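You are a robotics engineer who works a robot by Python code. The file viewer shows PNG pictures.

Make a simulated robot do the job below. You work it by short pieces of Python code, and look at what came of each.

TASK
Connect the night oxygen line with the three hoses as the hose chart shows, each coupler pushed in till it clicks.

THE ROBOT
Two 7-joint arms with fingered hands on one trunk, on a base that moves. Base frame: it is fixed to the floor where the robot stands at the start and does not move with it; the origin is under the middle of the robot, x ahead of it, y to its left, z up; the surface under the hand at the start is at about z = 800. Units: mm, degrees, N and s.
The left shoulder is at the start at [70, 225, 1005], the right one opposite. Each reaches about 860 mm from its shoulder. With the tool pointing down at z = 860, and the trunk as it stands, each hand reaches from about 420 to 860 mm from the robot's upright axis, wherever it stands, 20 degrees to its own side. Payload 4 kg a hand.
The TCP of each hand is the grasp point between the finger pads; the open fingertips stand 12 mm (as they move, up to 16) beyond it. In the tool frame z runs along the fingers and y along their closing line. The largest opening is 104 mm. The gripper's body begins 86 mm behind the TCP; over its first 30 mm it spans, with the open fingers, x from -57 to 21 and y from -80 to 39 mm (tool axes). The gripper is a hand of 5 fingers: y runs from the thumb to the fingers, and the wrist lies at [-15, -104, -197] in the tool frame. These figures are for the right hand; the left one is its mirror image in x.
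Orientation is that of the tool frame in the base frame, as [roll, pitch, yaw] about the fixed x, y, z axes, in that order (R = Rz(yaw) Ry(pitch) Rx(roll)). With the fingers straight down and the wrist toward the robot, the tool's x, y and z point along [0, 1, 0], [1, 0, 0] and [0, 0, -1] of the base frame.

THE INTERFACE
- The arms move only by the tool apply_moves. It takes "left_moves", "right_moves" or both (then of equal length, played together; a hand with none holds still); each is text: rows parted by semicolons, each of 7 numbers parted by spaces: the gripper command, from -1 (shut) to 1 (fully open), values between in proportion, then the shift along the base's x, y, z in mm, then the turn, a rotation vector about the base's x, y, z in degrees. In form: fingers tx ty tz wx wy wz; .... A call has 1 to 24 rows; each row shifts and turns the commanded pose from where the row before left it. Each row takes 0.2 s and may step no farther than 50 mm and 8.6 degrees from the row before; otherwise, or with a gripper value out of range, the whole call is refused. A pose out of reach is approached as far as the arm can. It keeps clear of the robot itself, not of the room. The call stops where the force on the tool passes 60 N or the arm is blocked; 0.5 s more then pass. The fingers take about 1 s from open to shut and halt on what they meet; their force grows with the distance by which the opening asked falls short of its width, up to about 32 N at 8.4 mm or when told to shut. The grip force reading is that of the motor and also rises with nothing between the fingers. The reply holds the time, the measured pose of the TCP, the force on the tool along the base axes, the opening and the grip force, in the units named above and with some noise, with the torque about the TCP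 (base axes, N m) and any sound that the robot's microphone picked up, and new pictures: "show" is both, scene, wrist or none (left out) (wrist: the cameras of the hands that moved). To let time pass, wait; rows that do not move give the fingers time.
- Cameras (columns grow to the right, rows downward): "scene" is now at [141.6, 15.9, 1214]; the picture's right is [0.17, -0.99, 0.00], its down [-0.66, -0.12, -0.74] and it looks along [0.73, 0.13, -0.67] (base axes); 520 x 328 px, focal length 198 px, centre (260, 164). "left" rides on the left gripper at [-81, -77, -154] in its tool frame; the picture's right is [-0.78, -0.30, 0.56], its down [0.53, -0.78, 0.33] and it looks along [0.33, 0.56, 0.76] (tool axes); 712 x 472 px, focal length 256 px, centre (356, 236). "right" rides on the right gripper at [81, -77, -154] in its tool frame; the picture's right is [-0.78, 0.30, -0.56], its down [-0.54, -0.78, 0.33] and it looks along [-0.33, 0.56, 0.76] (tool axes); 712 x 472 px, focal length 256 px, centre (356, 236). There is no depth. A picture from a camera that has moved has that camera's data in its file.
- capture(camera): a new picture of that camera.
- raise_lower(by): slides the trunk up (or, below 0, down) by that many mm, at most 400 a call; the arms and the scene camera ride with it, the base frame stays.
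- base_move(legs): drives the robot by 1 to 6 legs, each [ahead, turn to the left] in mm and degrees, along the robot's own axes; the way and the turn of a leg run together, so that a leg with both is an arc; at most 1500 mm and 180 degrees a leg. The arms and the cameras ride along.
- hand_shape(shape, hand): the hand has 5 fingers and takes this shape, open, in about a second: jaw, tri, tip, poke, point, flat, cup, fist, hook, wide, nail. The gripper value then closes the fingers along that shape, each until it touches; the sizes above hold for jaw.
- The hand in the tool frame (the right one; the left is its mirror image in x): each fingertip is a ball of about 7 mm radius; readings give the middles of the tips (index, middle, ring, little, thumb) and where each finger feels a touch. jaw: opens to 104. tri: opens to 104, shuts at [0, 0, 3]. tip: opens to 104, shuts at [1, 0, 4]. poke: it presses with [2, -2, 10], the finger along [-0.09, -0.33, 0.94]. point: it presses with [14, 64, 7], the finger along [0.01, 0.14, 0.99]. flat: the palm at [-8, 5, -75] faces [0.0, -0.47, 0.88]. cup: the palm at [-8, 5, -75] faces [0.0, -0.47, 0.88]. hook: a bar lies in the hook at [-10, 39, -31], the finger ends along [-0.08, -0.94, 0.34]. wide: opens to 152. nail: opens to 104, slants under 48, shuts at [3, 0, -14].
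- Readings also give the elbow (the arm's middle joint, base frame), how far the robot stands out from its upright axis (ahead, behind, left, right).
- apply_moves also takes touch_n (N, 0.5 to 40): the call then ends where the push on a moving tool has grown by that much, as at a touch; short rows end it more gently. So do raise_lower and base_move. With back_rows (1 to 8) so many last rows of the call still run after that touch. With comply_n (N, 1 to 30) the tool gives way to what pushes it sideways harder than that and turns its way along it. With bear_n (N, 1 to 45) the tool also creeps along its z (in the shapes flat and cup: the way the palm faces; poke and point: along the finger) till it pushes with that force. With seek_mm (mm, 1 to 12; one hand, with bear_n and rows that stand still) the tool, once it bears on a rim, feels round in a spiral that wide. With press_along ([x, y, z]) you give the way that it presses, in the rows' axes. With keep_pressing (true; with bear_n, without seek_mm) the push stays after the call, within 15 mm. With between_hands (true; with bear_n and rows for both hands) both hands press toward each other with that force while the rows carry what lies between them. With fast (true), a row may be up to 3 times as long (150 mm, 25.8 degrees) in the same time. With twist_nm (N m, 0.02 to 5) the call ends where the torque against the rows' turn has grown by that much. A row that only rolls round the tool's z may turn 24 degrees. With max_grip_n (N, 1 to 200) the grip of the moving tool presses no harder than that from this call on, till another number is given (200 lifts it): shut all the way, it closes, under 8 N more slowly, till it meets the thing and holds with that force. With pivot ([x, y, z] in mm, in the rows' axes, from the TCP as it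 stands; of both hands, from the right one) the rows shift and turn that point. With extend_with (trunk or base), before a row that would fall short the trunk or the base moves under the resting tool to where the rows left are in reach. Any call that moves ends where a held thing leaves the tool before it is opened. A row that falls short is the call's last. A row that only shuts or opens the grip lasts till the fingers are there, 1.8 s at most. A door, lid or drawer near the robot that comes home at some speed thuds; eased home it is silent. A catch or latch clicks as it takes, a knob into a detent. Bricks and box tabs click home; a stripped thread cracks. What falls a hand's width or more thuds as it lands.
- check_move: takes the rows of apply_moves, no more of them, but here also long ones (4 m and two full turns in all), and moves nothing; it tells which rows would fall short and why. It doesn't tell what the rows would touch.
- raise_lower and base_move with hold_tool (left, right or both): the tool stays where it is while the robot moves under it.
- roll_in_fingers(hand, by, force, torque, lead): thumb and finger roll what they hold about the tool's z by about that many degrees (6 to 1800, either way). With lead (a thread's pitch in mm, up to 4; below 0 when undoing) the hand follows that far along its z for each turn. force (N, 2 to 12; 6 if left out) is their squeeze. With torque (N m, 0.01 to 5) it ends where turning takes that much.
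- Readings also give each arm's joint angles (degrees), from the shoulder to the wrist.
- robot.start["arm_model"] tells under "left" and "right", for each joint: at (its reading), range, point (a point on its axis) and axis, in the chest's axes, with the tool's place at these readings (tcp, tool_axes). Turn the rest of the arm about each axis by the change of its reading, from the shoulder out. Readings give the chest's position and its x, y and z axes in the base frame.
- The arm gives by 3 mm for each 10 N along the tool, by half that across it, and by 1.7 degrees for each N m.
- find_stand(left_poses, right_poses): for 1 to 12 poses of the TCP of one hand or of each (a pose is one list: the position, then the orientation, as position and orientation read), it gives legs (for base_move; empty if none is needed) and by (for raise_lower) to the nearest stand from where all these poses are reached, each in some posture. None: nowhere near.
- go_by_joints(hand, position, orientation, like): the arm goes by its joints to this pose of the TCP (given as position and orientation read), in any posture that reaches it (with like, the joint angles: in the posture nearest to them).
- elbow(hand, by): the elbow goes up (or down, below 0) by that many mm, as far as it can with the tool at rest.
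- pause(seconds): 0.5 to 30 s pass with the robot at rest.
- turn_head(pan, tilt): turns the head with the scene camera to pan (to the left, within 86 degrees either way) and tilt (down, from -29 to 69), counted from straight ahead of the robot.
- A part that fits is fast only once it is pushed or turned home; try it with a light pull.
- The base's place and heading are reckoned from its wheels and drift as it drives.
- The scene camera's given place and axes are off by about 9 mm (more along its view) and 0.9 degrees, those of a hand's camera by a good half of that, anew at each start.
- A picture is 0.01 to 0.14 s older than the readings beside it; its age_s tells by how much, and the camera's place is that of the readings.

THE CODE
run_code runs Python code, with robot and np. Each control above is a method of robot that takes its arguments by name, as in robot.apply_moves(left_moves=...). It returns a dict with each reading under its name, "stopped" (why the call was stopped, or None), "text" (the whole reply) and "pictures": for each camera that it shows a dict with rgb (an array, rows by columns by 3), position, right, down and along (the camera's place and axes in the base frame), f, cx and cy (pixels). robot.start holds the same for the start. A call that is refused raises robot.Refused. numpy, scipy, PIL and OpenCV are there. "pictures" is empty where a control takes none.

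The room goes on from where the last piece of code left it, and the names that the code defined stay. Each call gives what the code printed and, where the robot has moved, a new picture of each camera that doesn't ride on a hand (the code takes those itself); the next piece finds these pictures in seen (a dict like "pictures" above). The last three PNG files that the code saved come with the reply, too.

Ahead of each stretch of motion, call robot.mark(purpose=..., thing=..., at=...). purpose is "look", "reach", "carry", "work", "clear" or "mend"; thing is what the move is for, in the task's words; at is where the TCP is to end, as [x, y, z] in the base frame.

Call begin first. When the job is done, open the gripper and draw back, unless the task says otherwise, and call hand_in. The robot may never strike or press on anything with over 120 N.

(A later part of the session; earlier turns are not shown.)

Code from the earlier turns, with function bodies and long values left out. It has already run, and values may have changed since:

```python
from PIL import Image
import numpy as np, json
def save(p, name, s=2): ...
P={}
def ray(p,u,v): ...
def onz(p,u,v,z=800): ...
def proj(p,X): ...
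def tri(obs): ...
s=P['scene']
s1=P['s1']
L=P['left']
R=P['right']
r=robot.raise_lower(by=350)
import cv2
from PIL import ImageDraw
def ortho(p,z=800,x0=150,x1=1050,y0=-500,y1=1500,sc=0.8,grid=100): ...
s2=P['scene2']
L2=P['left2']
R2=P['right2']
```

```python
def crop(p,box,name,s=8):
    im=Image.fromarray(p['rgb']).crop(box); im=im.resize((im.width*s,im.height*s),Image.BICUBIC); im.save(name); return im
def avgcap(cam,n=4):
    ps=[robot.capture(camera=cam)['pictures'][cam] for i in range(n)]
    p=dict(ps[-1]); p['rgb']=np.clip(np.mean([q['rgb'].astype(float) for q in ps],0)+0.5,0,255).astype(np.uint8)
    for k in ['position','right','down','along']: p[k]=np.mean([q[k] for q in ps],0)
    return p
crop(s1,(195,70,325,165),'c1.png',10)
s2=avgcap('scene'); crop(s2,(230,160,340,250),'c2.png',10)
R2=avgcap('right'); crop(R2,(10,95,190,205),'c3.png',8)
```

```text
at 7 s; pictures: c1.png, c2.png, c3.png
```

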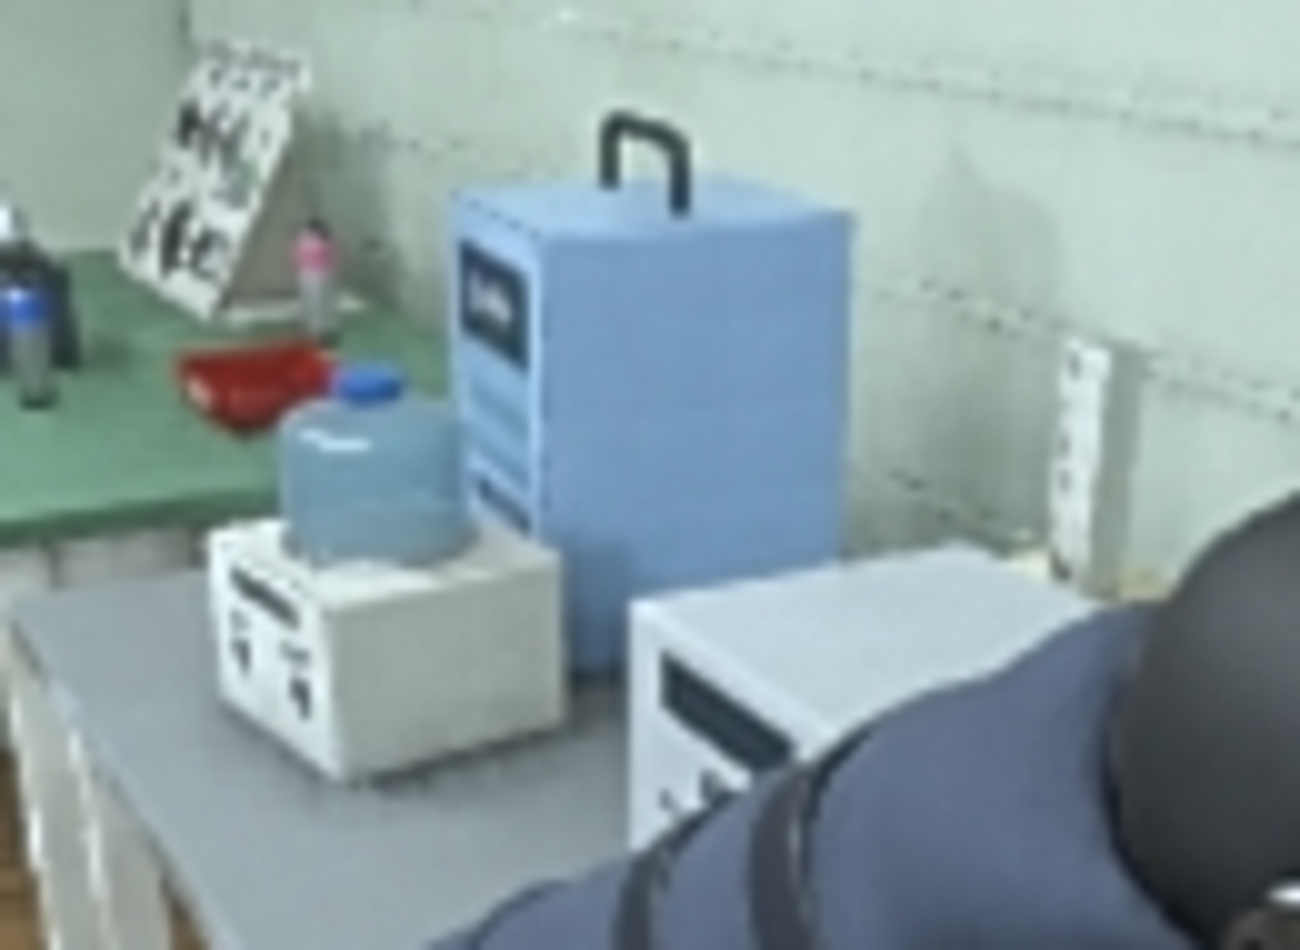

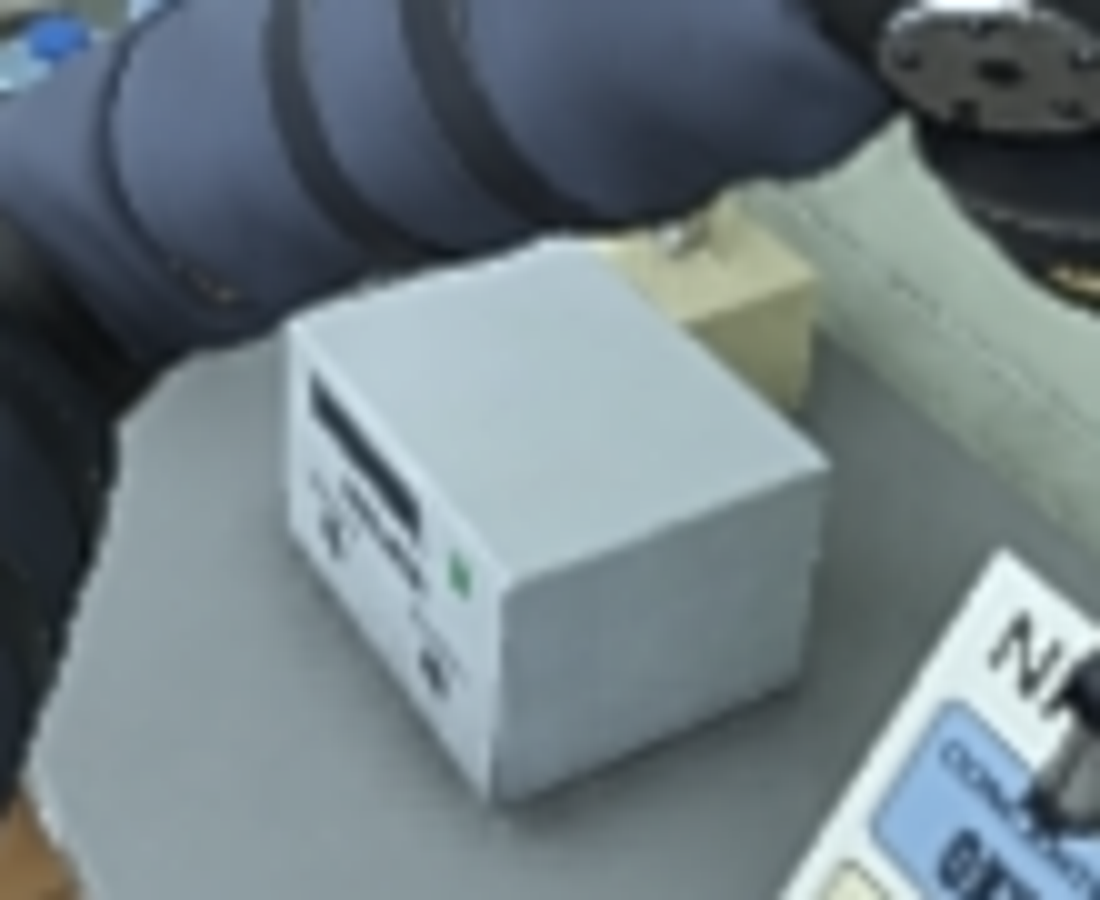

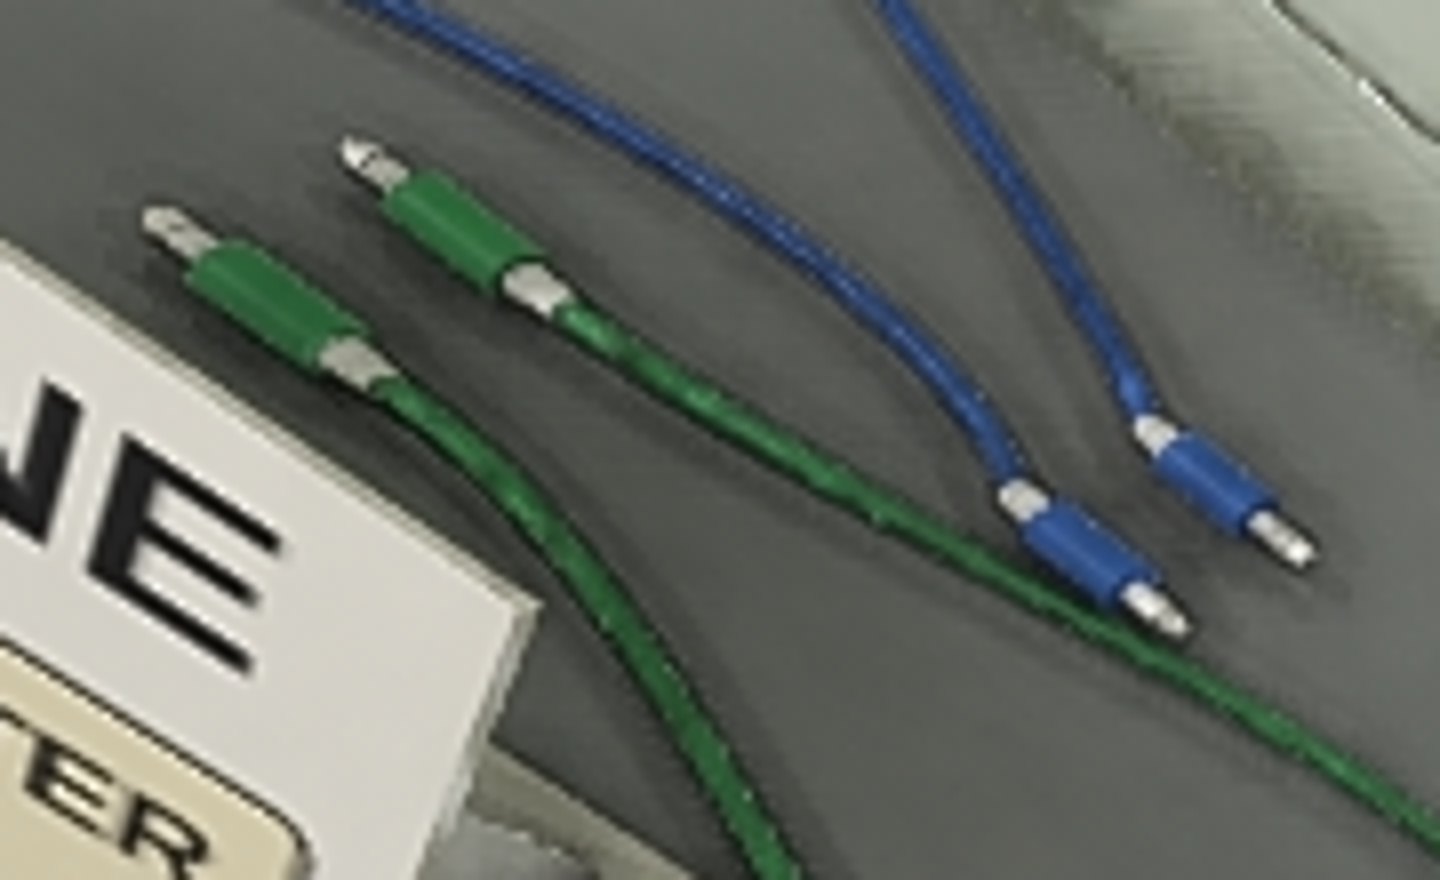

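```python
robot.mark(purpose="reach", thing="hose coupler", at=[549.5,-266.6,1279.9])
r=robot.hand_shape(shape='tip',hand='right')
print(r['right_fingertips'], r['right_width'])
p=avgcap('right',2); save(p,'right.png',2)
```

```text
[[0.2, 57.9, 2.5], [-9.1, -2.7, -46.1], [-24.7, -7.4, -53.4], [-37.8, -8.4, -57.3], [0.5, -58.0, 2.2]] 103.4
at 7 s; pictures: scene, right.png
```

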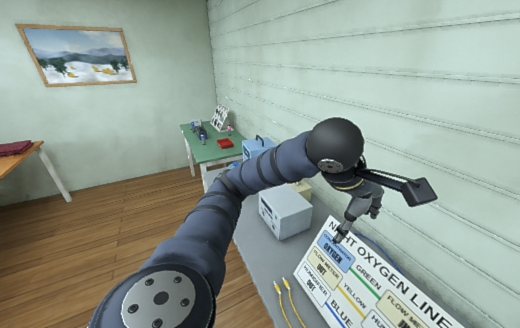

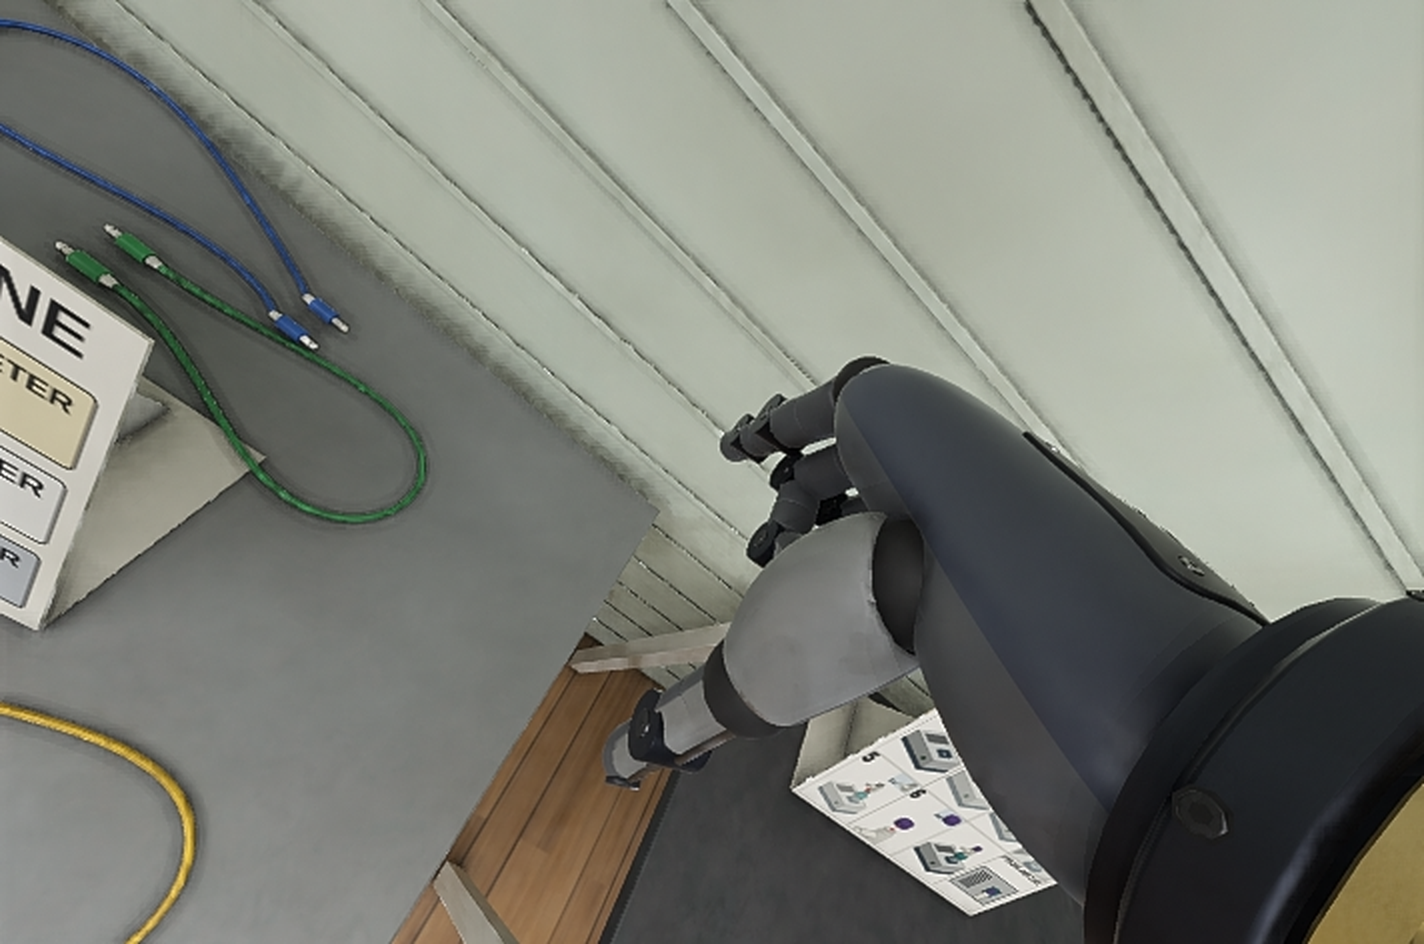

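```python
from scipy.spatial.transform import Rotation as Rot
from scipy.optimize import least_squares
AM=robot.start['arm_model']
def rv(ax,deg): return Rot.from_rotvec(np.array(ax,float)/np.linalg.norm(ax)*np.radians(deg)).as_matrix()
def rod(ax,th):
    K=np.array([[0,-ax[2],ax[1]],[ax[2],0,-ax[0]],[-ax[1],ax[0],0]]); return np.eye(3)+np.sin(th)*K+(1-np.cos(th))*K@K
class Arm:
    def __init__(s,m):
        s.q0=np.array(m['at']); s.rng=np.array(m['range']); s.P=np.array(m['point']); s.A=np.array(m['axis']); s.A/=np.linalg.norm(s.A,axis=1)[:,None]
        s.tcp=np.array(m['tcp']); s.R0=Rot.from_matrix(np.array(m['tool_axes']).T).as_matrix()
    def fk(s,q):
        Rm=np.eye(3);t=np.zeros(3);pts=[];axs=[]
        for i in range(7):
            pts.append(Rm@s.P[i]+t); axs.append(Rm@s.A[i])
            Ri=rod(s.A[i],np.radians(q[i]-s.q0[i])); t=t+Rm@(s.P[i]-Ri@s.P[i]); Rm=Rm@Ri
        return Rm@s.tcp+t,Rm@s.R0,np.array(pts),np.array(axs)
    def ik(s,p,Rt,q,it=60,qref=None):
        q=np.array(q,float)
        for k in range(it):
            x,Rm,pts,axs=s.fk(q)
            e=np.r_[(p-x)/300,Rot.from_matrix(Rt@Rm.T).as_rotvec()]
            if np.linalg.norm(e)<5e-4: break
            J=np.vstack([np.cross(axs,x-pts).T/300,axs.T])
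            free=np.ones(7)
            for _ in range(3):
                Jf=J*free; dq=Jf.T@np.linalg.solve(Jf@Jf.T+0.002*np.eye(6),e)
                bad=((q<=s.rng[:,0]+1e-6)&(dq<0))|((q>=s.rng[:,1]-1e-6)&(dq>0))
                if not bad.any(): break
                free[bad]=0
            dq*=min(1,0.4/max(1e-9,np.abs(dq).max()))
            q=np.clip(q+np.degrees(dq),s.rng[:,0],s.rng[:,1])
        return q,np.linalg.norm(e)
ARM={h:Arm(AM[h]) for h in ['left','right']}
TH=-7.3
RT=rv([0,0,1],TH)   # table frame -> base frame
def T(a,b,z): return RT@np.array([a,b,z],float)
def toT(X): return RT.T@np.array(X,float)
def graspR(d,side,tau,phi,hand='right'):
    # d: nipple direction; side +1 nipple toward index, -1 toward little finger; phi>0 thumb up
    d=np.array(d,float);d/=np.linalg.norm(d)
    dn=np.array([0,0,-1.]);dn-=d*(dn@d);dn/=np.linalg.norm(dn)
    sx=side*(1 if hand=='right' else -1)
    t=np.radians(tau)
    z=np.cos(t)*dn+np.sin(t)*d; x=sx*(np.cos(t)*d-np.sin(t)*dn); y=np.cross(z,x)
    Rm=np.c_[x,y,z]
    R1=rv(d,phi)@Rm
    if phi!=0 and R1[2,1]*phi>0: R1=rv(d,-phi)@Rm
    return R1
# room (table frame)
def box(c0,c1): return (np.array(c0,float),np.array(c1,float))
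OBS=dict(vent=box([500,660,800],[690,910,945]),hum=box([395,1075,800],[545,1245,915]),bottle=box([420,1110,900],[520,1210,1010]),
 conc=box([600,1170,800],[800,1400,1130]),flow=box([740,890,800],[850,1060,920]),tube=box([775,950,900],[815,1000,1080]),wall=box([895,-2000,0],[1000,3000,3000]),table=box([283,-310,770],[875,1510,800]))
def dbox(X,b):
    return np.linalg.norm(np.maximum(np.maximum(b[0]-X,X-b[1]),0),axis=-1)
def dseg2(Pq,A,B):
    A=np.array(A,float);B=np.array(B,float);t=np.clip((Pq-A)@(B-A)/((B-A)@(B-A)),0,1); return np.linalg.norm(Pq-A-t[:,None]*(B-A),axis=1)
def dchart(X):
    db=np.maximum(np.maximum(55-X[:,1],X[:,1]-482),0)
    d1=np.hypot(dseg2(X[:,[0,2]],(447,800),(597,1068)),db)
    db2=np.maximum(np.maximum(120-X[:,1],X[:,1]-420),0)
    d2=np.hypot(dseg2(X[:,[0,2]],(632,800),(570,1010)),db2)
    return np.minimum(d1,d2)-3
HAND=np.array([[81,-77,-154,26],[50,-85,-168,14],[-15,-50,-128,42],[-15,-75,-160,42],[-15,-15,-90,32],[8,-35,-75,20],[0,22,-55,14],[-20,22,-55,14],[-43,15,-60,14],[-43,20,-38,9],[-28,28,-26,9],[-11,30,-22,9]],float)
def body(hand,q,base):
    a,b,hd,zc=base; Rb=rv([0,0,1],hd); o=np.array([a,b,zc])
    x,Rm,pts,axs=ARM[hand].fk(q); pts=pts@Rb.T+o; x=Rb@x+o; Rm=Rb@Rm
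    Hh=HAND.copy()
    if hand=='left': Hh[:,0]*=-1
    S=[np.r_[pts[1]+(pts[3]-pts[1])*t,52] for t in np.linspace(0,1,9)]+[np.r_[pts[3]+(pts[5]-pts[3])*t,50-5*t] for t in np.linspace(0,1,11)]
    S+=[np.r_[x+Rm@h[:3],h[3]] for h in Hh]
    return np.array(S),pts
def clear(S):
    out={k:(dbox(S[:,:3],b)-S[:,3]).min() for k,b in OBS.items() if k!='table'}
    out['chart']=(dchart(S[:,:3])-S[:,3]).min()
    return out
def solve(hand,pT,RTm,base,n=12,seed=0):
    a,b,hd,zc=base; Rb=rv([0,0,1],hd); p=Rb.T@(np.array(pT,float)-[a,b,zc]); Rt=Rb.T@RTm
    rs=np.random.RandomState(seed); A=ARM[hand]; res=[]
    w=p+Rt@np.array([-15 if hand=='right' else 15,-104,-197])
    if np.linalg.norm(w-A.P[1])>645: return res
    for i in range(n):
        q0=np.array([rs.uniform(0,100),rs.uniform(10,110),rs.uniform(-80,80),rs.uniform(30,110),rs.uniform(-120,120),rs.uniform(-90,90),rs.uniform(-150,150)])
        q,e=A.ik(p,Rt,q0,40)
        if e<2e-3:
            S,pts=body(hand,q,base); c=clear(S); k=min(c,key=c.get)
            res.append((c[k],k,q,pts[3],np.minimum(q-A.rng[:,0],A.rng[:,1]-q).min()))
    return sorted(res,key=lambda r:-min(r[0],r[4]*4))
import time
t0=time.time()
for nm,pT,d,side,tau,phi in [('G far little',(729,308,811),(0,1,0),-1,40,10),('G near little',(686,308,811),(0,1,0),-1,40,10),('G far index',(729,308,811),(0,1,0),1,30,15),('B near index',(755,165,811),(0,-1,0),1,35,12),('B near little',(755,165,811),(0,-1,0),-1,40,15)]:
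  for a in (0,60,120):
    best=None
    for db in (-250,-100,50):
      for zc in (1200,1300,1400):
        base=(a,pT[1]+db-70,90,zc); res=solve('right',pT,graspR(d,side,tau,phi),base,4)
        if res and (best is None or min(res[0][0],res[0][4]*4)>min(best[0][0],best[0][4]*4)): best=(res[0],base)
    print(nm,a,best)
print(time.time()-t0)
```

```text
G far little 0 ((np.float64(-13.976890837044266), 'chart', array([  61.1,   76.5, -146.6,   27.4,   32.4,   83.7,  -16.3]), array([ 543.4,  126.5, 1143.1]), np.float64(0.36571573351599795)), (0, -12, 90, 1200))
G far little 60 ((np.float64(16.030576938062666), 'chart', array([-46.4,  59.5,  17.5,  45.4, 142.3, -74.9, 167.9]), array([ 572.5,  103.5, 1174.5]), np.float64(4.142897359187202)), (60, 138, 90, 1300))
G far little 120 ((np.float64(34.77665871303455), 'chart', array([ 141. ,  126.9, -138.5,   77.7,  -71.1,   75.1,   28.6]), array([ 616.8,  -48.5, 1044.8]), np.float64(8.54153909040187)), (120, -12, 90, 1200))
G near little 0 ((np.float64(-8.458288914117304), 'chart', array([  94.8,  112.8, -139.9,   59. ,  161.3,  -72.8,  168.2]), array([ 534.2,   93.5, 1175.2]), np.float64(2.749399572457179)), (0, 138, 90, 1200))
G near little 60 ((np.float64(14.782847364221197), 'chart', array([-59.4,  57.4,  23. ,  61.9, 145.1, -64.8, 170.2]), array([ 567.4,   70. , 1197. ]), np.float64(1.8008452188711317)), (60, 138, 90, 1300))
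G near little 120 ((np.float64(15.78096622338532), 'chart', array([ 141.3,  133.6, -136.3,   88.6,  -78.1,   75.1,   35.5]), array([ 593.7,  -66.8, 1021.3]), np.float64(10.696292466822342)), (120, -12, 90, 1200))
G far index 0 ((np.float64(-8.216594462841051), 'chart', array([-12.7,  90.7, -79.7,  72.7, 107.2,  26.8,  91.3]), array([ 555.3,  207.9, 1284.1]), np.float64(53.341256693666836)), (0, 138, 90, 1300))
G far index 60 ((np.float64(10.625686285839144), 'chart', array([-15.2,  93.8, -77.9,  87.2, 125.8,  32.7,  70.9]), array([ 615.6,  212.4, 1301.1]), np.float64(38.243776779709435)), (60, 138, 90, 1300))
G far index 120 ((np.float64(25.986381230907668), 'chart', array([-18.4,  94.7, -75. ,  99.2, 137.3,  40.3,  57.2]), array([ 675.5,  215.2, 1305.8]), np.float64(26.74518213860827)), (120, 138, 90, 1300))
B near index 0 None
B near index 60 ((np.float64(24.64673304546318), 'wall', array([  62.3,   94.2, -127.2,   54.4,  -50. ,   82.9,   47.1]), array([ 615.3,  201.7, 1193.3]), np.float64(19.77176604507298)), (60, 145, 90, 1200))
B near index 120 ((np.float64(24.715133033821758), 'wall', array([ 49.7,  86. , -94.1,  60.3, -59.9,  90.6,  68.9]), array([ 672.8,   96.6, 1171.3]), np.float64(24.4019923664421)), (120, -5, 90, 1200))
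B near little 0 ((np.float64(-25.000752967950568), 'chart', array([-12.9,  57.6, -24.5,  32.6,  48.1, -51.2,  51.9]), array([ 499.4,  191.5, 1217.1]), np.float64(30.60077469691202)), (0, 145, 90, 1400))
B near little 60 ((np.float64(7.790357864927778), 'chart', array([-27.9,  62.7, -22.6,  57. ,  45.6, -57. ,  71.4]), array([ 574.6,  157. , 1251.5]), np.float64(38.078216848880714)), (60, 145, 90, 1400))
B near little 120 ((np.float64(31.816821572910925), 'chart', array([-35.8,  63.4, -19.7,  72.1,  40.5, -62.8,  83.9]), array([ 637.1,  140.3, 1264.3]), np.float64(30.23330151278506)), (120, 145, 90, 1400))
9.388139724731445
at 7 s; pictures: none, as the robot has not moved
```

```python
from scipy.spatial.transform import Slerp
ST={'r':r}
def pose(hand='right',r=None):
    r=r or ST['r']; return np.array(r[hand+'_position'],float), Rot.from_euler('xyz',r[hand+'_orientation'],degrees=True).as_matrix()
def gw(w): return float(np.clip(w/52-1,-1,1))
def rows_for(way,g0,g1=None,step=45,astep=7.8,start=None,hand='right',ease=True,nmin=1):
    # way: list of (p,R); smooth path through them
    p0,R0=start or pose(hand)
    Ps=np.array([p0]+[np.array(w[0],float) for w in way]); Rs=[R0]+[w[1] for w in way]
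    seg=[max(np.linalg.norm(Ps[i+1]-Ps[i])/step,np.degrees(Rot.from_matrix(Rs[i+1]@Rs[i].T).magnitude())/astep,1e-3) for i in range(len(way))]
    tt=np.r_[0,np.cumsum(seg)]; sl=Slerp(tt,Rot.from_matrix(Rs))
    from scipy.interpolate import PchipInterpolator
    f=PchipInterpolator(tt,Ps) if len(way)>1 else (lambda t:np.array([np.interp(t,tt,Ps[:,k]) for k in range(3)]).T)
    n=max(nmin,int(np.ceil(tt[-1]))+(1 if ease and tt[-1]>2 else 0))
    while True:
        w=np.ones(n)
        if ease and n>3: w[0]=w[-1]=0.55
        ts=np.clip(np.r_[0,np.cumsum(w)]/w.sum()*tt[-1],0,tt[-1]); X=f(ts); Q=sl(ts)
        dX=np.diff(X,axis=0); dW=np.degrees((Q[1:]*Q[:-1].inv()).as_rotvec())
        if np.linalg.norm(dX,axis=1).max()<=min(49.5,step*1.15) and np.linalg.norm(dW,axis=1).max()<=8.5: break
        n+=1
    g1=g0 if g1 is None else g1
    gs=np.linspace(g0,g1,n+1)[1:]
    return [np.r_[gs[i],dX[i],dW[i]] for i in range(n)]
def txt(rows): return '; '.join(' '.join('%.3f'%v for v in r) for r in rows)
def brief(r,hand='right'):
    p,Rm=pose(hand,r)
    print('t',r['time'],'stop',r['stopped'],'| T',toT(p),'ori',r[hand+'_orientation'],'F',r[hand+'_force'],'w',r[hand+'_width'],'gf',r[hand+'_finger_force'],'q',r[hand+'_joint angles'],'elb',toT(r[hand+'_elbow']))
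    known=('time:','left_','right_','trunk travel','robot x','stands out','chest ','head pan')
    ex=[l for l in r['text'].split('\n') if l and not l.startswith(known)]
    if ex: print('   >>',' | '.join(ex))
def run(rows,hand='right',**kw):
    for i in range(0,len(rows),24):
        r=robot.apply_moves(**{hand+'_moves':txt(rows[i:i+24])},**kw); ST['r']=r; brief(r,hand)
        if r['stopped']: break
    return r
def chk(rows,hand='right'):
    print(len(rows),'rows:',robot.check_move(**{hand+'_moves':txt(rows[:24])})['text'])
VIEWS={}
def look(name,cam='right',n=3,s=2):
    p=avgcap(cam,n)
    if cam!='scene':
        rr=robot.capture(camera=cam); 
        if cam+'_position' in rr: p['tool']=pose(cam,rr)
        else: p['tool']=pose(cam)
    VIEWS[name]=p; save(p,name+'.png',s); return p
dloop=np.array([0.93,-0.37,0]); Rl=graspR(dloop,-1,28,0)
pl=np.array([655,-126,812.])
rows=rows_for([(pl+[-25,-5,110],Rl)],1,gw(38))
chk(rows)
robot.mark(purpose="reach", thing="green hose", at=list(pl))
r=run(rows)
print(r['right_fingertips'])
p=look('g0')
```

```text
11 rows: every row is in reach
right fingertips at the last pose, as now bent (base frame): [[652.0, -78.0, 919.0], [616.0, -129.0, 967.0], [624.0, -137.0, 980.0], [631.0, -141.0, 989.0], [609.0, -186.0, 920.0]]
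t 10.1 stop None | T [642.2 -51.5 920.6] ori [-179.5, 28.2, 158.7] F [0.5, 0.5, -0.5] w 33.8 gf 0.2 q [39.0, 30.1, -54.3, 80.4, 46.4, -41.5, -39.9] elb [ 307.7 -338.6 1132. ]
   >> right joints allow a turn about the tool's z of: [70.0, -160.0]
[[0.9, 25.2, 4.0], [-9.5, -4.0, -47.1], [-24.4, -7.5, -55.5], [-36.8, -7.8, -62.5], [0.4, -28.3, 3.4]]
at 10 s; pictures: scene, g0.png
```

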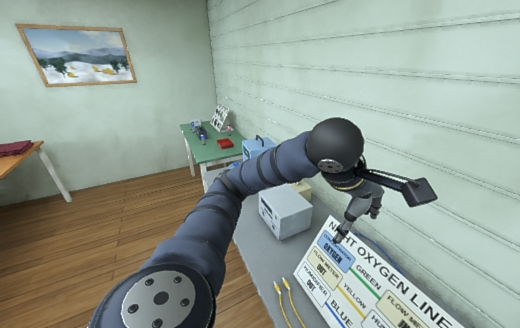

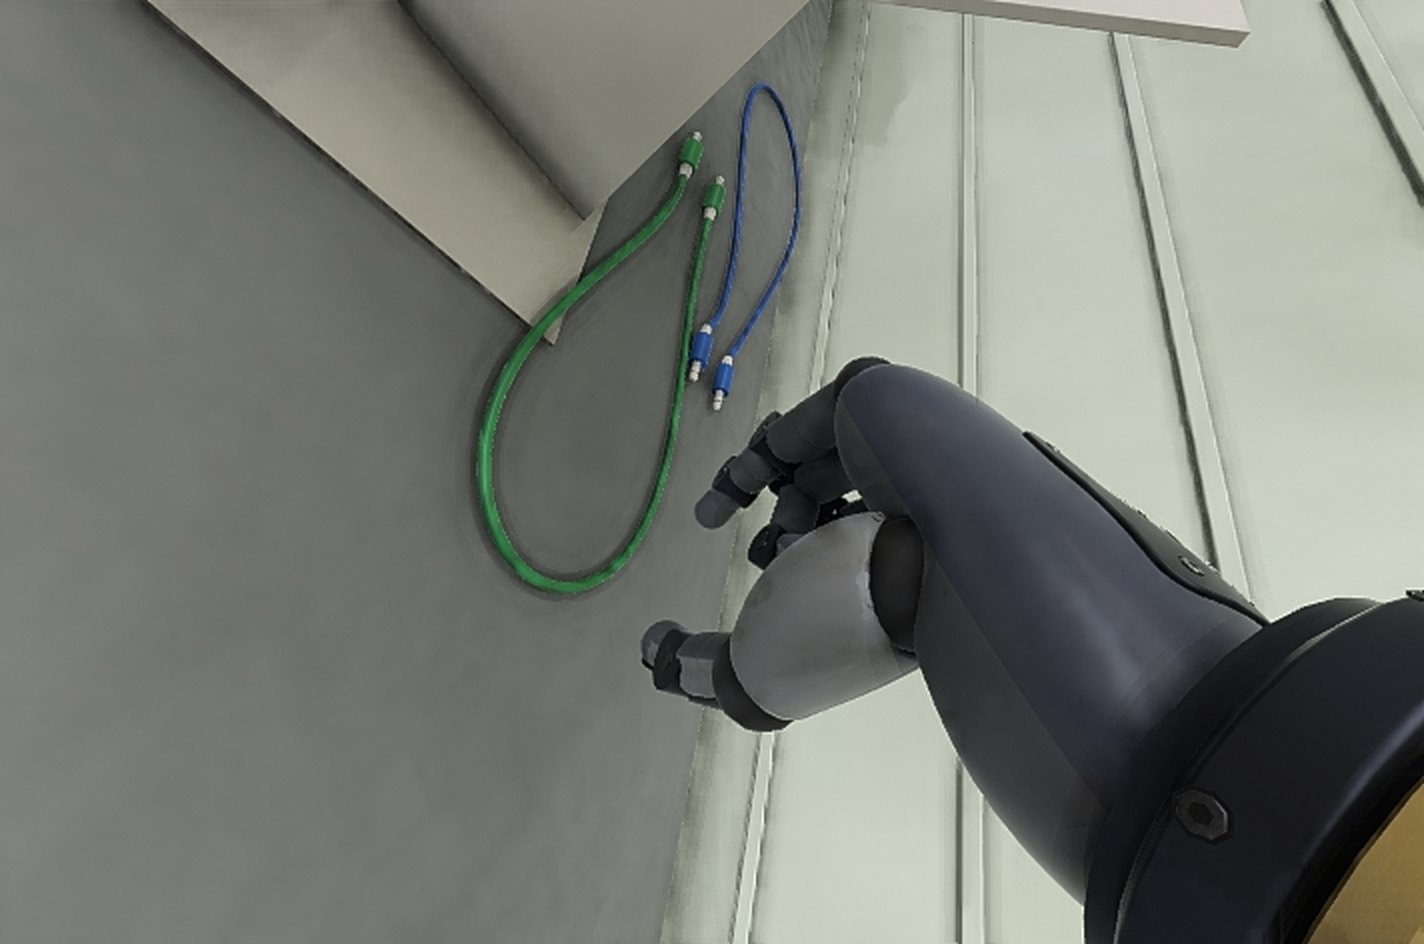

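```python
g0=VIEWS['g0']
print('b1 tip',tri([(R,302/2,36/2),(R2,315/2,348/2),(g0,694/2,380/2)]))
print('b2 tip',tri([(R,360/2,24/2),(R2,347/2,330/2),(g0,717/2,409/2)]))
print('foot',tri([(R,193/2,198/2),(R2,267/2,458/2),(g0,554/2,345/2)]))
a=ortho(g0,804,560,860,-200,300,2.5,50); b=ortho(R,804,560,860,-200,300,2.5,50); c=ortho(R2,804,560,860,-200,300,2.5,50)
a.save('c1.png'); Image.blend(a,b,0.5).save('c2.png')
pp,RR=pose()
for f in r['right_fingertips']: print(proj(g0,pp+RR@np.array(f))*2)
```

```text
b1 tip (array([766. ,  35.5, 803.2]), [array([2.1, 4.9]), array([2.9, 0.6]), array([ 2. , -4.9])])
b2 tip (array([804.9,  27.6, 804.3]), [array([2. , 5.6]), array([2.5, 0.7]), array([ 2.4, -4.7])])
foot (array([639.5,  -4. , 793.1]), [array([4.2, 5.9]), array([2.1, 0. ]), array([ 2.9, -5.8])])
[723.9 512. ]
[821.3 562.4]
[875.8 591.2]
[923.7 607.7]
[682.2 640.7]
at 10 s; pictures: c1.png, c2.png
```

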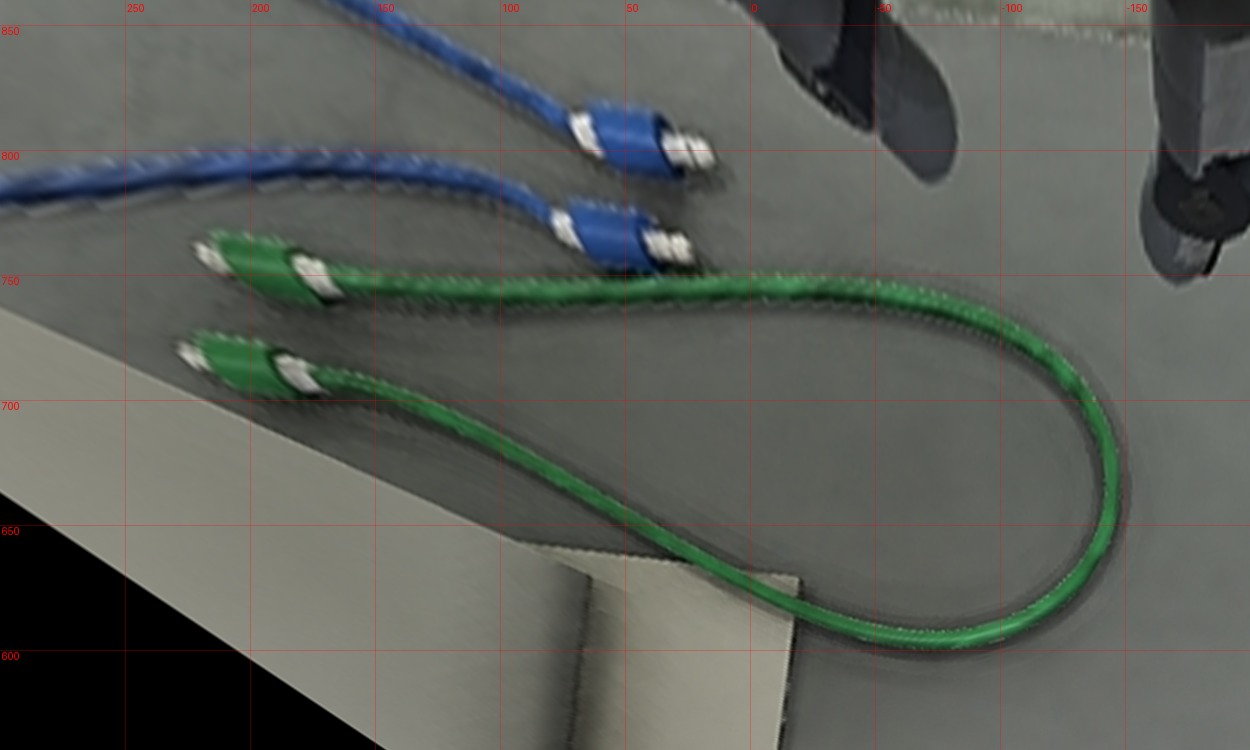

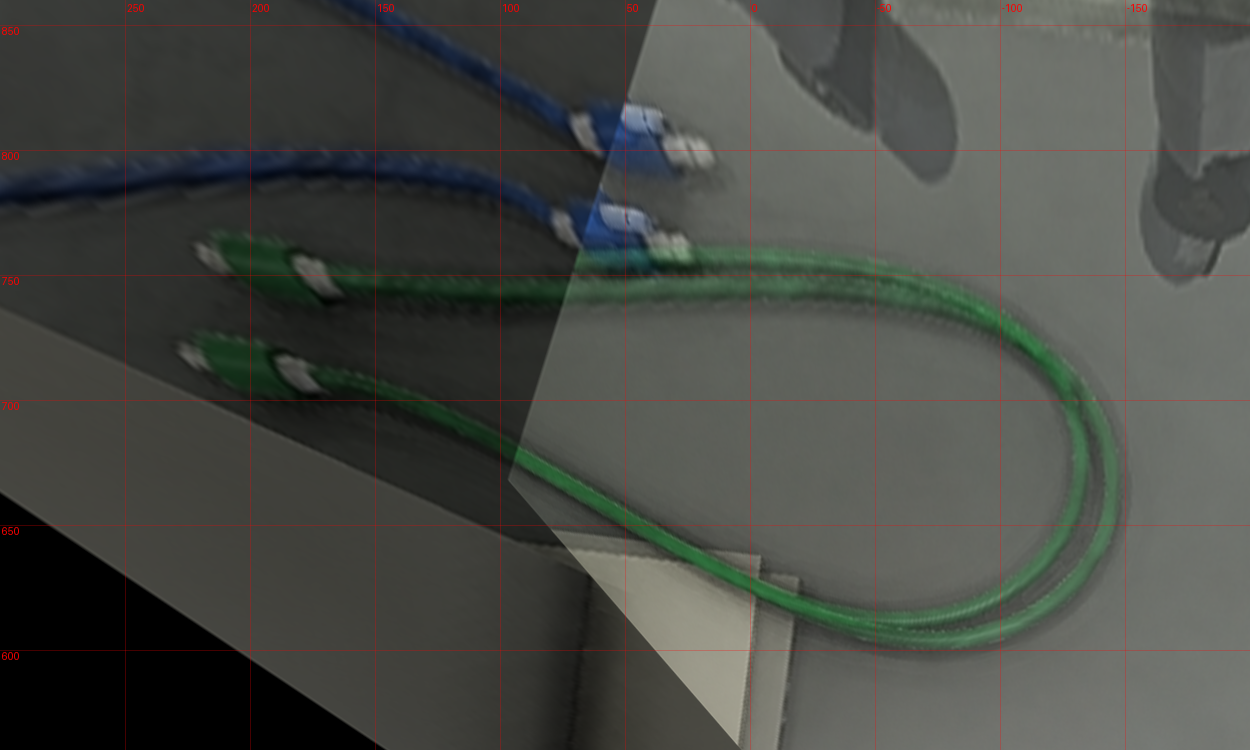

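```python
def zoom(p,u,v,h=24,s=10,marks=(),tick=10,hv=None,gain=1.0):
    hv=hv or h
    u0=int(round(u-h));v0=int(round(v-hv))
    arr=p['rgb'] if gain==1 else np.clip(p['rgb'].astype(float)*gain,0,255).astype(np.uint8)
    im=Image.fromarray(arr).crop((u0,v0,u0+2*h,v0+2*hv)).resize((2*h*s,2*hv*s),Image.BICUBIC)
    d=ImageDraw.Draw(im,'RGBA')
    for x in range(-(-u0//tick)*tick,u0+2*h,tick):
        d.line([((x-u0)*s,0),((x-u0)*s,2*hv*s)],fill=(255,255,0,45)); d.text(((x-u0)*s+2,1),str(x),fill=(255,60,60))
    for y in range(-(-v0//tick)*tick,v0+2*hv,tick):
        d.line([(0,(y-v0)*s),(2*h*s,(y-v0)*s)],fill=(255,255,0,45)); d.text((1,(y-v0)*s+1),str(y),fill=(255,60,60))
    for m in marks:
        x=(m[0]-u0)*s;y=(m[1]-v0)*s
        if len(m)>2: d.ellipse([x-m[2]*s,y-m[2]*s,x+m[2]*s,y+m[2]*s],outline=(255,0,255,255))
        d.line([(x-5,y),(x+5,y)],fill=(255,0,0,255)); d.line([(x,y-5),(x,y+5)],fill=(255,0,0,255))
    return im
def sheet(ims,name,cols=3):
    w=max(i.width for i in ims);h=max(i.height for i in ims);rws=-(-len(ims)//cols)
    S=Image.new('RGB',(cols*(w+4),rws*(h+4)),'white')
    for k,i in enumerate(ims): S.paste(i,((k%cols)*(w+4),(k//cols)*(h+4)))
    S.save(name)
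sheet([zoom(R,162,22),zoom(R2,160,162),zoom(g0,354,184),zoom(R,96,99),zoom(R2,133,229),zoom(g0,277,172)],'c1.png')
sheet([zoom(g0,356,254,gain=1.8),zoom(g0,333,323,gain=1.8),zoom(g0,350,88),zoom(R2,45,128),zoom(R2,76,170),zoom(g0,610,20)],'c2.png')
```

```text
at 10 s; pictures: c1.png, c2.png
```

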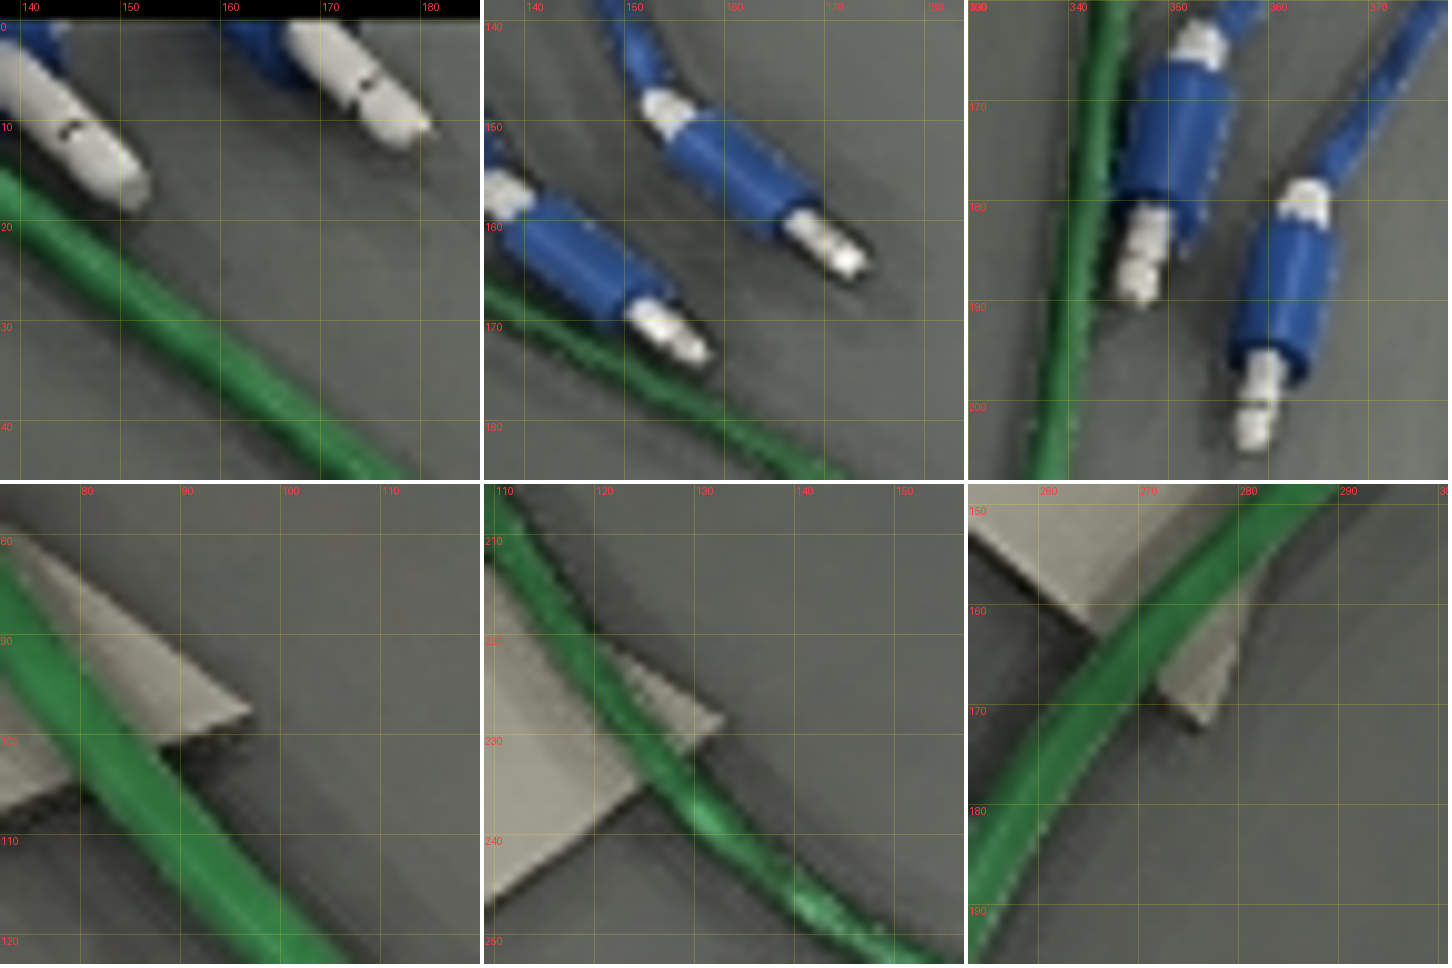

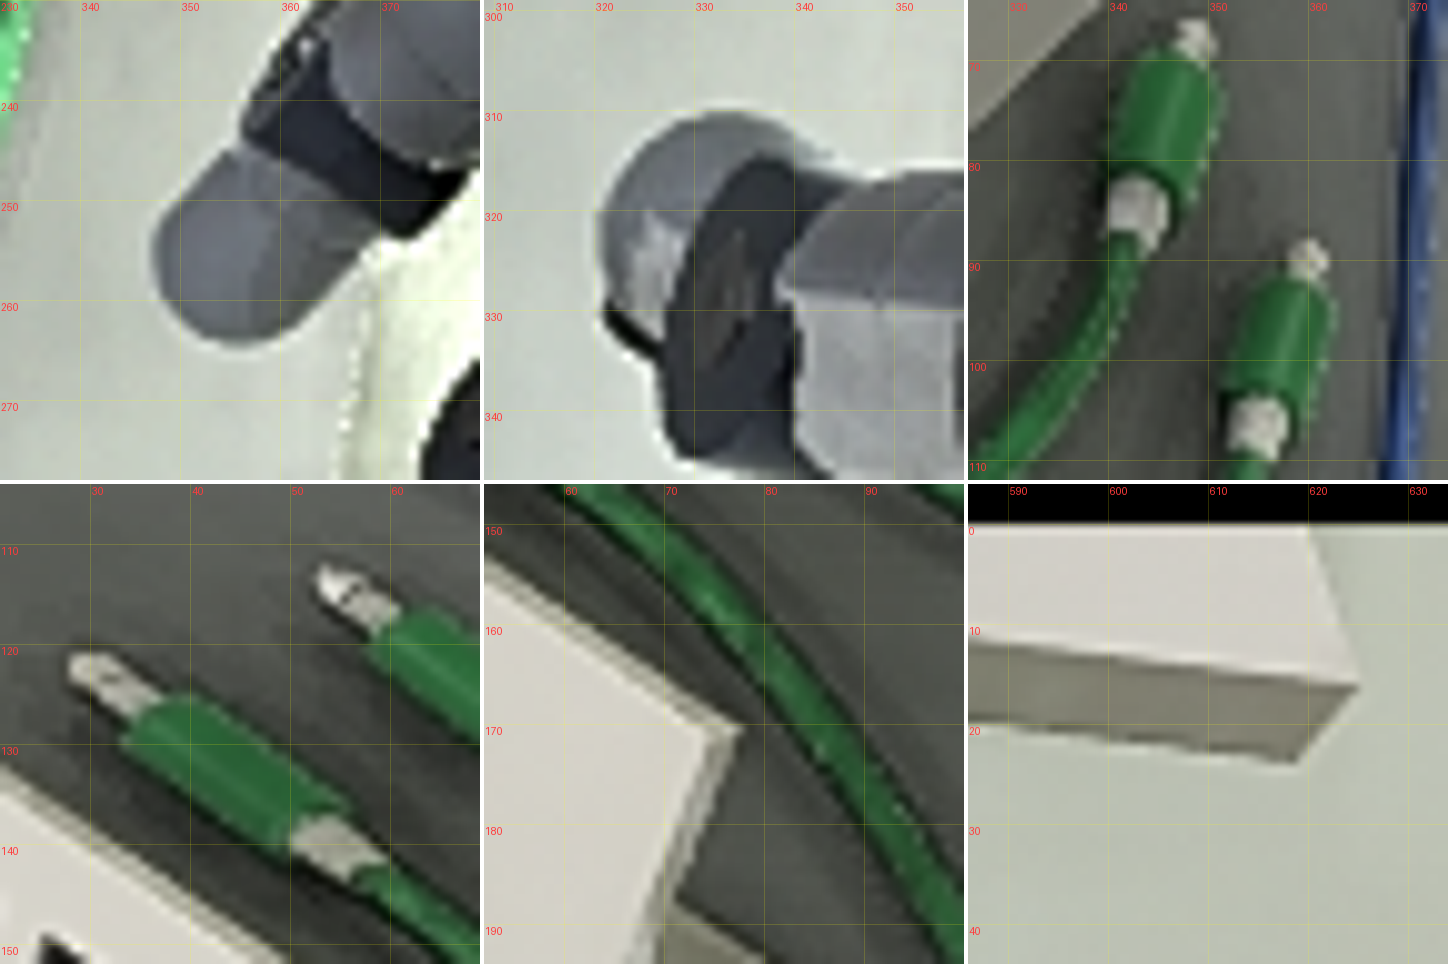

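```python
VIEWS['R']=R; VIEWS['R2']=R2
OB={ 'b1':[('R',150.8,16.3),('R2',157.5,173.2),('g0',346.8,188.8)],
     'b2':[('R',179,10.5),('R2',173,164.3),('g0',358.5,203.3)],
     'foot':[('R',97.5,97.7),('R2',133.3,228.7),('g0',277,172)],
     'gn':[('R2',29.3,122),('g0',348.7,67.5)],
     'gnr':[('R2',51.8,138.8),('g0',343.3,83.8)],
     'gf':[('R2',54,113.3),('g0',360,89.5)],
     'cTRf':[('R2',74.3,170.7),('g0',625.3,16.3)],
     'cTRb':[('R2',78,170.5),('g0',619,24)]}
FT=[('g0',np.array([0.9,25.2,4.0]),355.8,255.6),('g0',np.array([0.4,-28.3,3.4]),333,322.7)]
def corr(p,c):
    C=np.c_[p['right'],p['down'],p['along']]; U,_,Vt=np.linalg.svd(C); C=U@Vt
    q=dict(p); q['position']=p['position']+C@c[:3]; C2=C@Rot.from_rotvec(np.radians(c[3:6])).as_matrix()
    q['right'],q['down'],q['along']=C2.T; q['f']=p['f']*(1+c[6]/100); return q
CAL={'right':np.zeros(7),'left':np.zeros(7),'scene':np.zeros(7)}
def bundle(OB,FT,fsig=0.05,ftw=0.6,verbose=True):
    names=list(OB)
    X0=[tri([(corr(VIEWS[v],CAL['right']),u,w) for v,u,w in OB[n]])[0] for n in names]
    def res(x):
        c=x[:7]; cams={v:corr(VIEWS[v],c) for v in set([o[0] for n in names for o in OB[n]]+[f[0] for f in FT])}; out=[]
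        for i,n in enumerate(names):
            for v,u,w in OB[n]: out+=list((proj(cams[v],x[7+3*i:10+3*i])-[u,w])/0.6)
        for v,f,u,w in FT:
            pp,RR=VIEWS[v]['tool']; out+=list((proj(cams[v],pp+RR@f)-[u,w])*ftw)
        return np.r_[out,c[:3]/4,c[3:6]/0.5,c[6]/fsig]
    sol=least_squares(res,np.r_[CAL['right'],np.ravel(X0)],loss='soft_l1',f_scale=2)
    c=sol.x[:7]; cov=np.linalg.inv(sol.jac.T@sol.jac)
    print('cal',np.round(c,2).tolist(),'sd',np.round(np.sqrt(np.diag(cov))[:7],2).tolist(),'cost',round(sol.cost,1))
    pts={n:sol.x[7+3*i:10+3*i] for i,n in enumerate(names)}
    if verbose:
        for n in names: print(n,pts[n],toT(pts[n]),[np.round(proj(corr(VIEWS[v],c),pts[n])-[u,w],1).tolist() for v,u,w in OB[n]])
        for v,f,u,w in FT:
            pp,RR=VIEWS[v]['tool']; print('ft',proj(corr(VIEWS[v],c),pp+RR@f)-[u,w])
    return c,pts
c,pts=bundle(OB,FT)
c2,pts=bundle(OB,FT,fsig=3)
```

```text
cal [3.31, 1.24, 8.67, -0.07, 0.53, -0.01, -0.0] sd [0.9, 0.67, 1.56, 0.23, 0.1, 0.22, 0.05] cost 4.2
b1 [768.9  25.8 807.1] [759.4 123.2 807.1] [[-0.1, -0.1], [0.0, -0.0], [-0.2, 0.3]]
b2 [806.4  18.6 808.7] [797.5 120.9 808.7] [[0.1, 0.2], [-0.2, -0.1], [0.3, -0.3]]
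foot [641.9 -16.  802.3] [638.7  65.7 802.3] [[-0.0, 0.2], [-0.3, -0.1], [0.2, 0.1]]
gn [725.8 221.5 807.4] [691.7 312.  807.4] [[0.1, -0.0], [-0.0, -0.1]]
gnr [718.5 180.6 808.2] [689.8 270.4 808.2] [[0.1, -0.0], [-0.0, -0.1]]
gf [765.7 215.5 807. ] [732.1 311.1 807. ] [[0.1, -0.0], [-0.0, -0.1]]
cTRf [ 599.5  -10.6 1065.9] [ 596.    65.6 1065.9] [[0.3, -0.1], [-0.0, -0.1]]
cTRb [ 601.7  -11.6 1064.3] [ 598.3   65.  1064.3] [[-0.3, 0.1], [0.0, 0.1]]
ft [-0.2 -0.7]
ft [-0.1 -0.1]
cal [3.31, 1.24, 8.69, -0.07, 0.53, -0.01, -0.02] sd [1.0, 0.67, 1.86, 0.23, 0.17, 0.25, 0.82] cost 4.2
b1 [768.9  25.8 807.2] [759.4 123.2 807.2] [[-0.1, -0.1], [0.0, -0.0], [-0.2, 0.3]]
b2 [806.3  18.6 808.7] [797.4 120.9 808.7] [[0.1, 0.2], [-0.2, -0.1], [0.3, -0.3]]
foot [641.9 -16.  802.3] [638.7  65.7 802.3] [[-0.0, 0.2], [-0.3, -0.1], [0.2, 0.1]]
gn [725.7 221.5 807.4] [691.7 311.9 807.4] [[0.1, -0.0], [-0.0, -0.1]]
gnr [718.5 180.6 808.3] [689.7 270.4 808.3] [[0.1, -0.0], [-0.0, -0.1]]
gf [765.7 215.5 807. ] [732.1 311.1 807. ] [[0.1, -0.0], [-0.0, -0.1]]
cTRf [ 599.5  -10.6 1065.9] [ 596.    65.6 1065.9] [[0.3, -0.1], [-0.0, -0.1]]
cTRb [ 601.7  -11.6 1064.3] [ 598.3   65.  1064.3] [[-0.3, 0.1], [0.0, 0.1]]
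ft [-0.2 -0.7]
ft [-0.1 -0.1]
at 10 s; pictures: none, as the robot has not moved
```

```python
CAL['right']=c
def V(n): 
    p=VIEWS[n]; return corr(p,CAL[p.get('cam','right')])
g=V('g0')
uv=[(343,88),(341,96),(330,110),(310,126),(290,143),(274,160),(258,180),(247,205),(242.5,232),(245,258),(253,276),(265,288),(282,294),(298,289.5),(312,279),(325,258),(334,232),(340,200),(344,165),(349,135),(355,110)]
Q=np.array([onz(g,u,v,803.5) for u,v in uv]); sl=np.r_[0,np.cumsum(np.linalg.norm(np.diff(Q,axis=0),axis=1))]
for q,s_ in zip(Q,sl): print(q,round(s_))
ortho(g,803.5,560,860,-200,300,2.5,50).save('c1.png')
```

```text
[725.1 180.6 803.5] 0
[723.6 163.6 803.5] 17
[705.  121.2 803.5] 63
[673.8  69.2 803.5] 124
[649.   26.2 803.5] 174
[633.4  -6.3 803.5] 210
[620.7 -37.2 803.5] 243
[615.9 -66.6 803.5] 273
[618.4 -93.1 803.5] 300
[ 627.6 -115.9  803.5] 324
[ 640.9 -130.6  803.5] 344
[ 658.3 -139.9  803.5] 364
[ 682.8 -143.2  803.5] 388
[ 706.3 -135.3  803.5] 413
[ 728.  -119.5  803.5] 440
[747.3 -87.9 803.5] 477
[758.4 -47.2 803.5] 519
[761.1   4.3 803.5] 571
[757.8  62.1 803.5] 629
[758.9 117.9 803.5] 685
[765.  172.5 803.5] 739
at 10 s; pictures: c1.png
```

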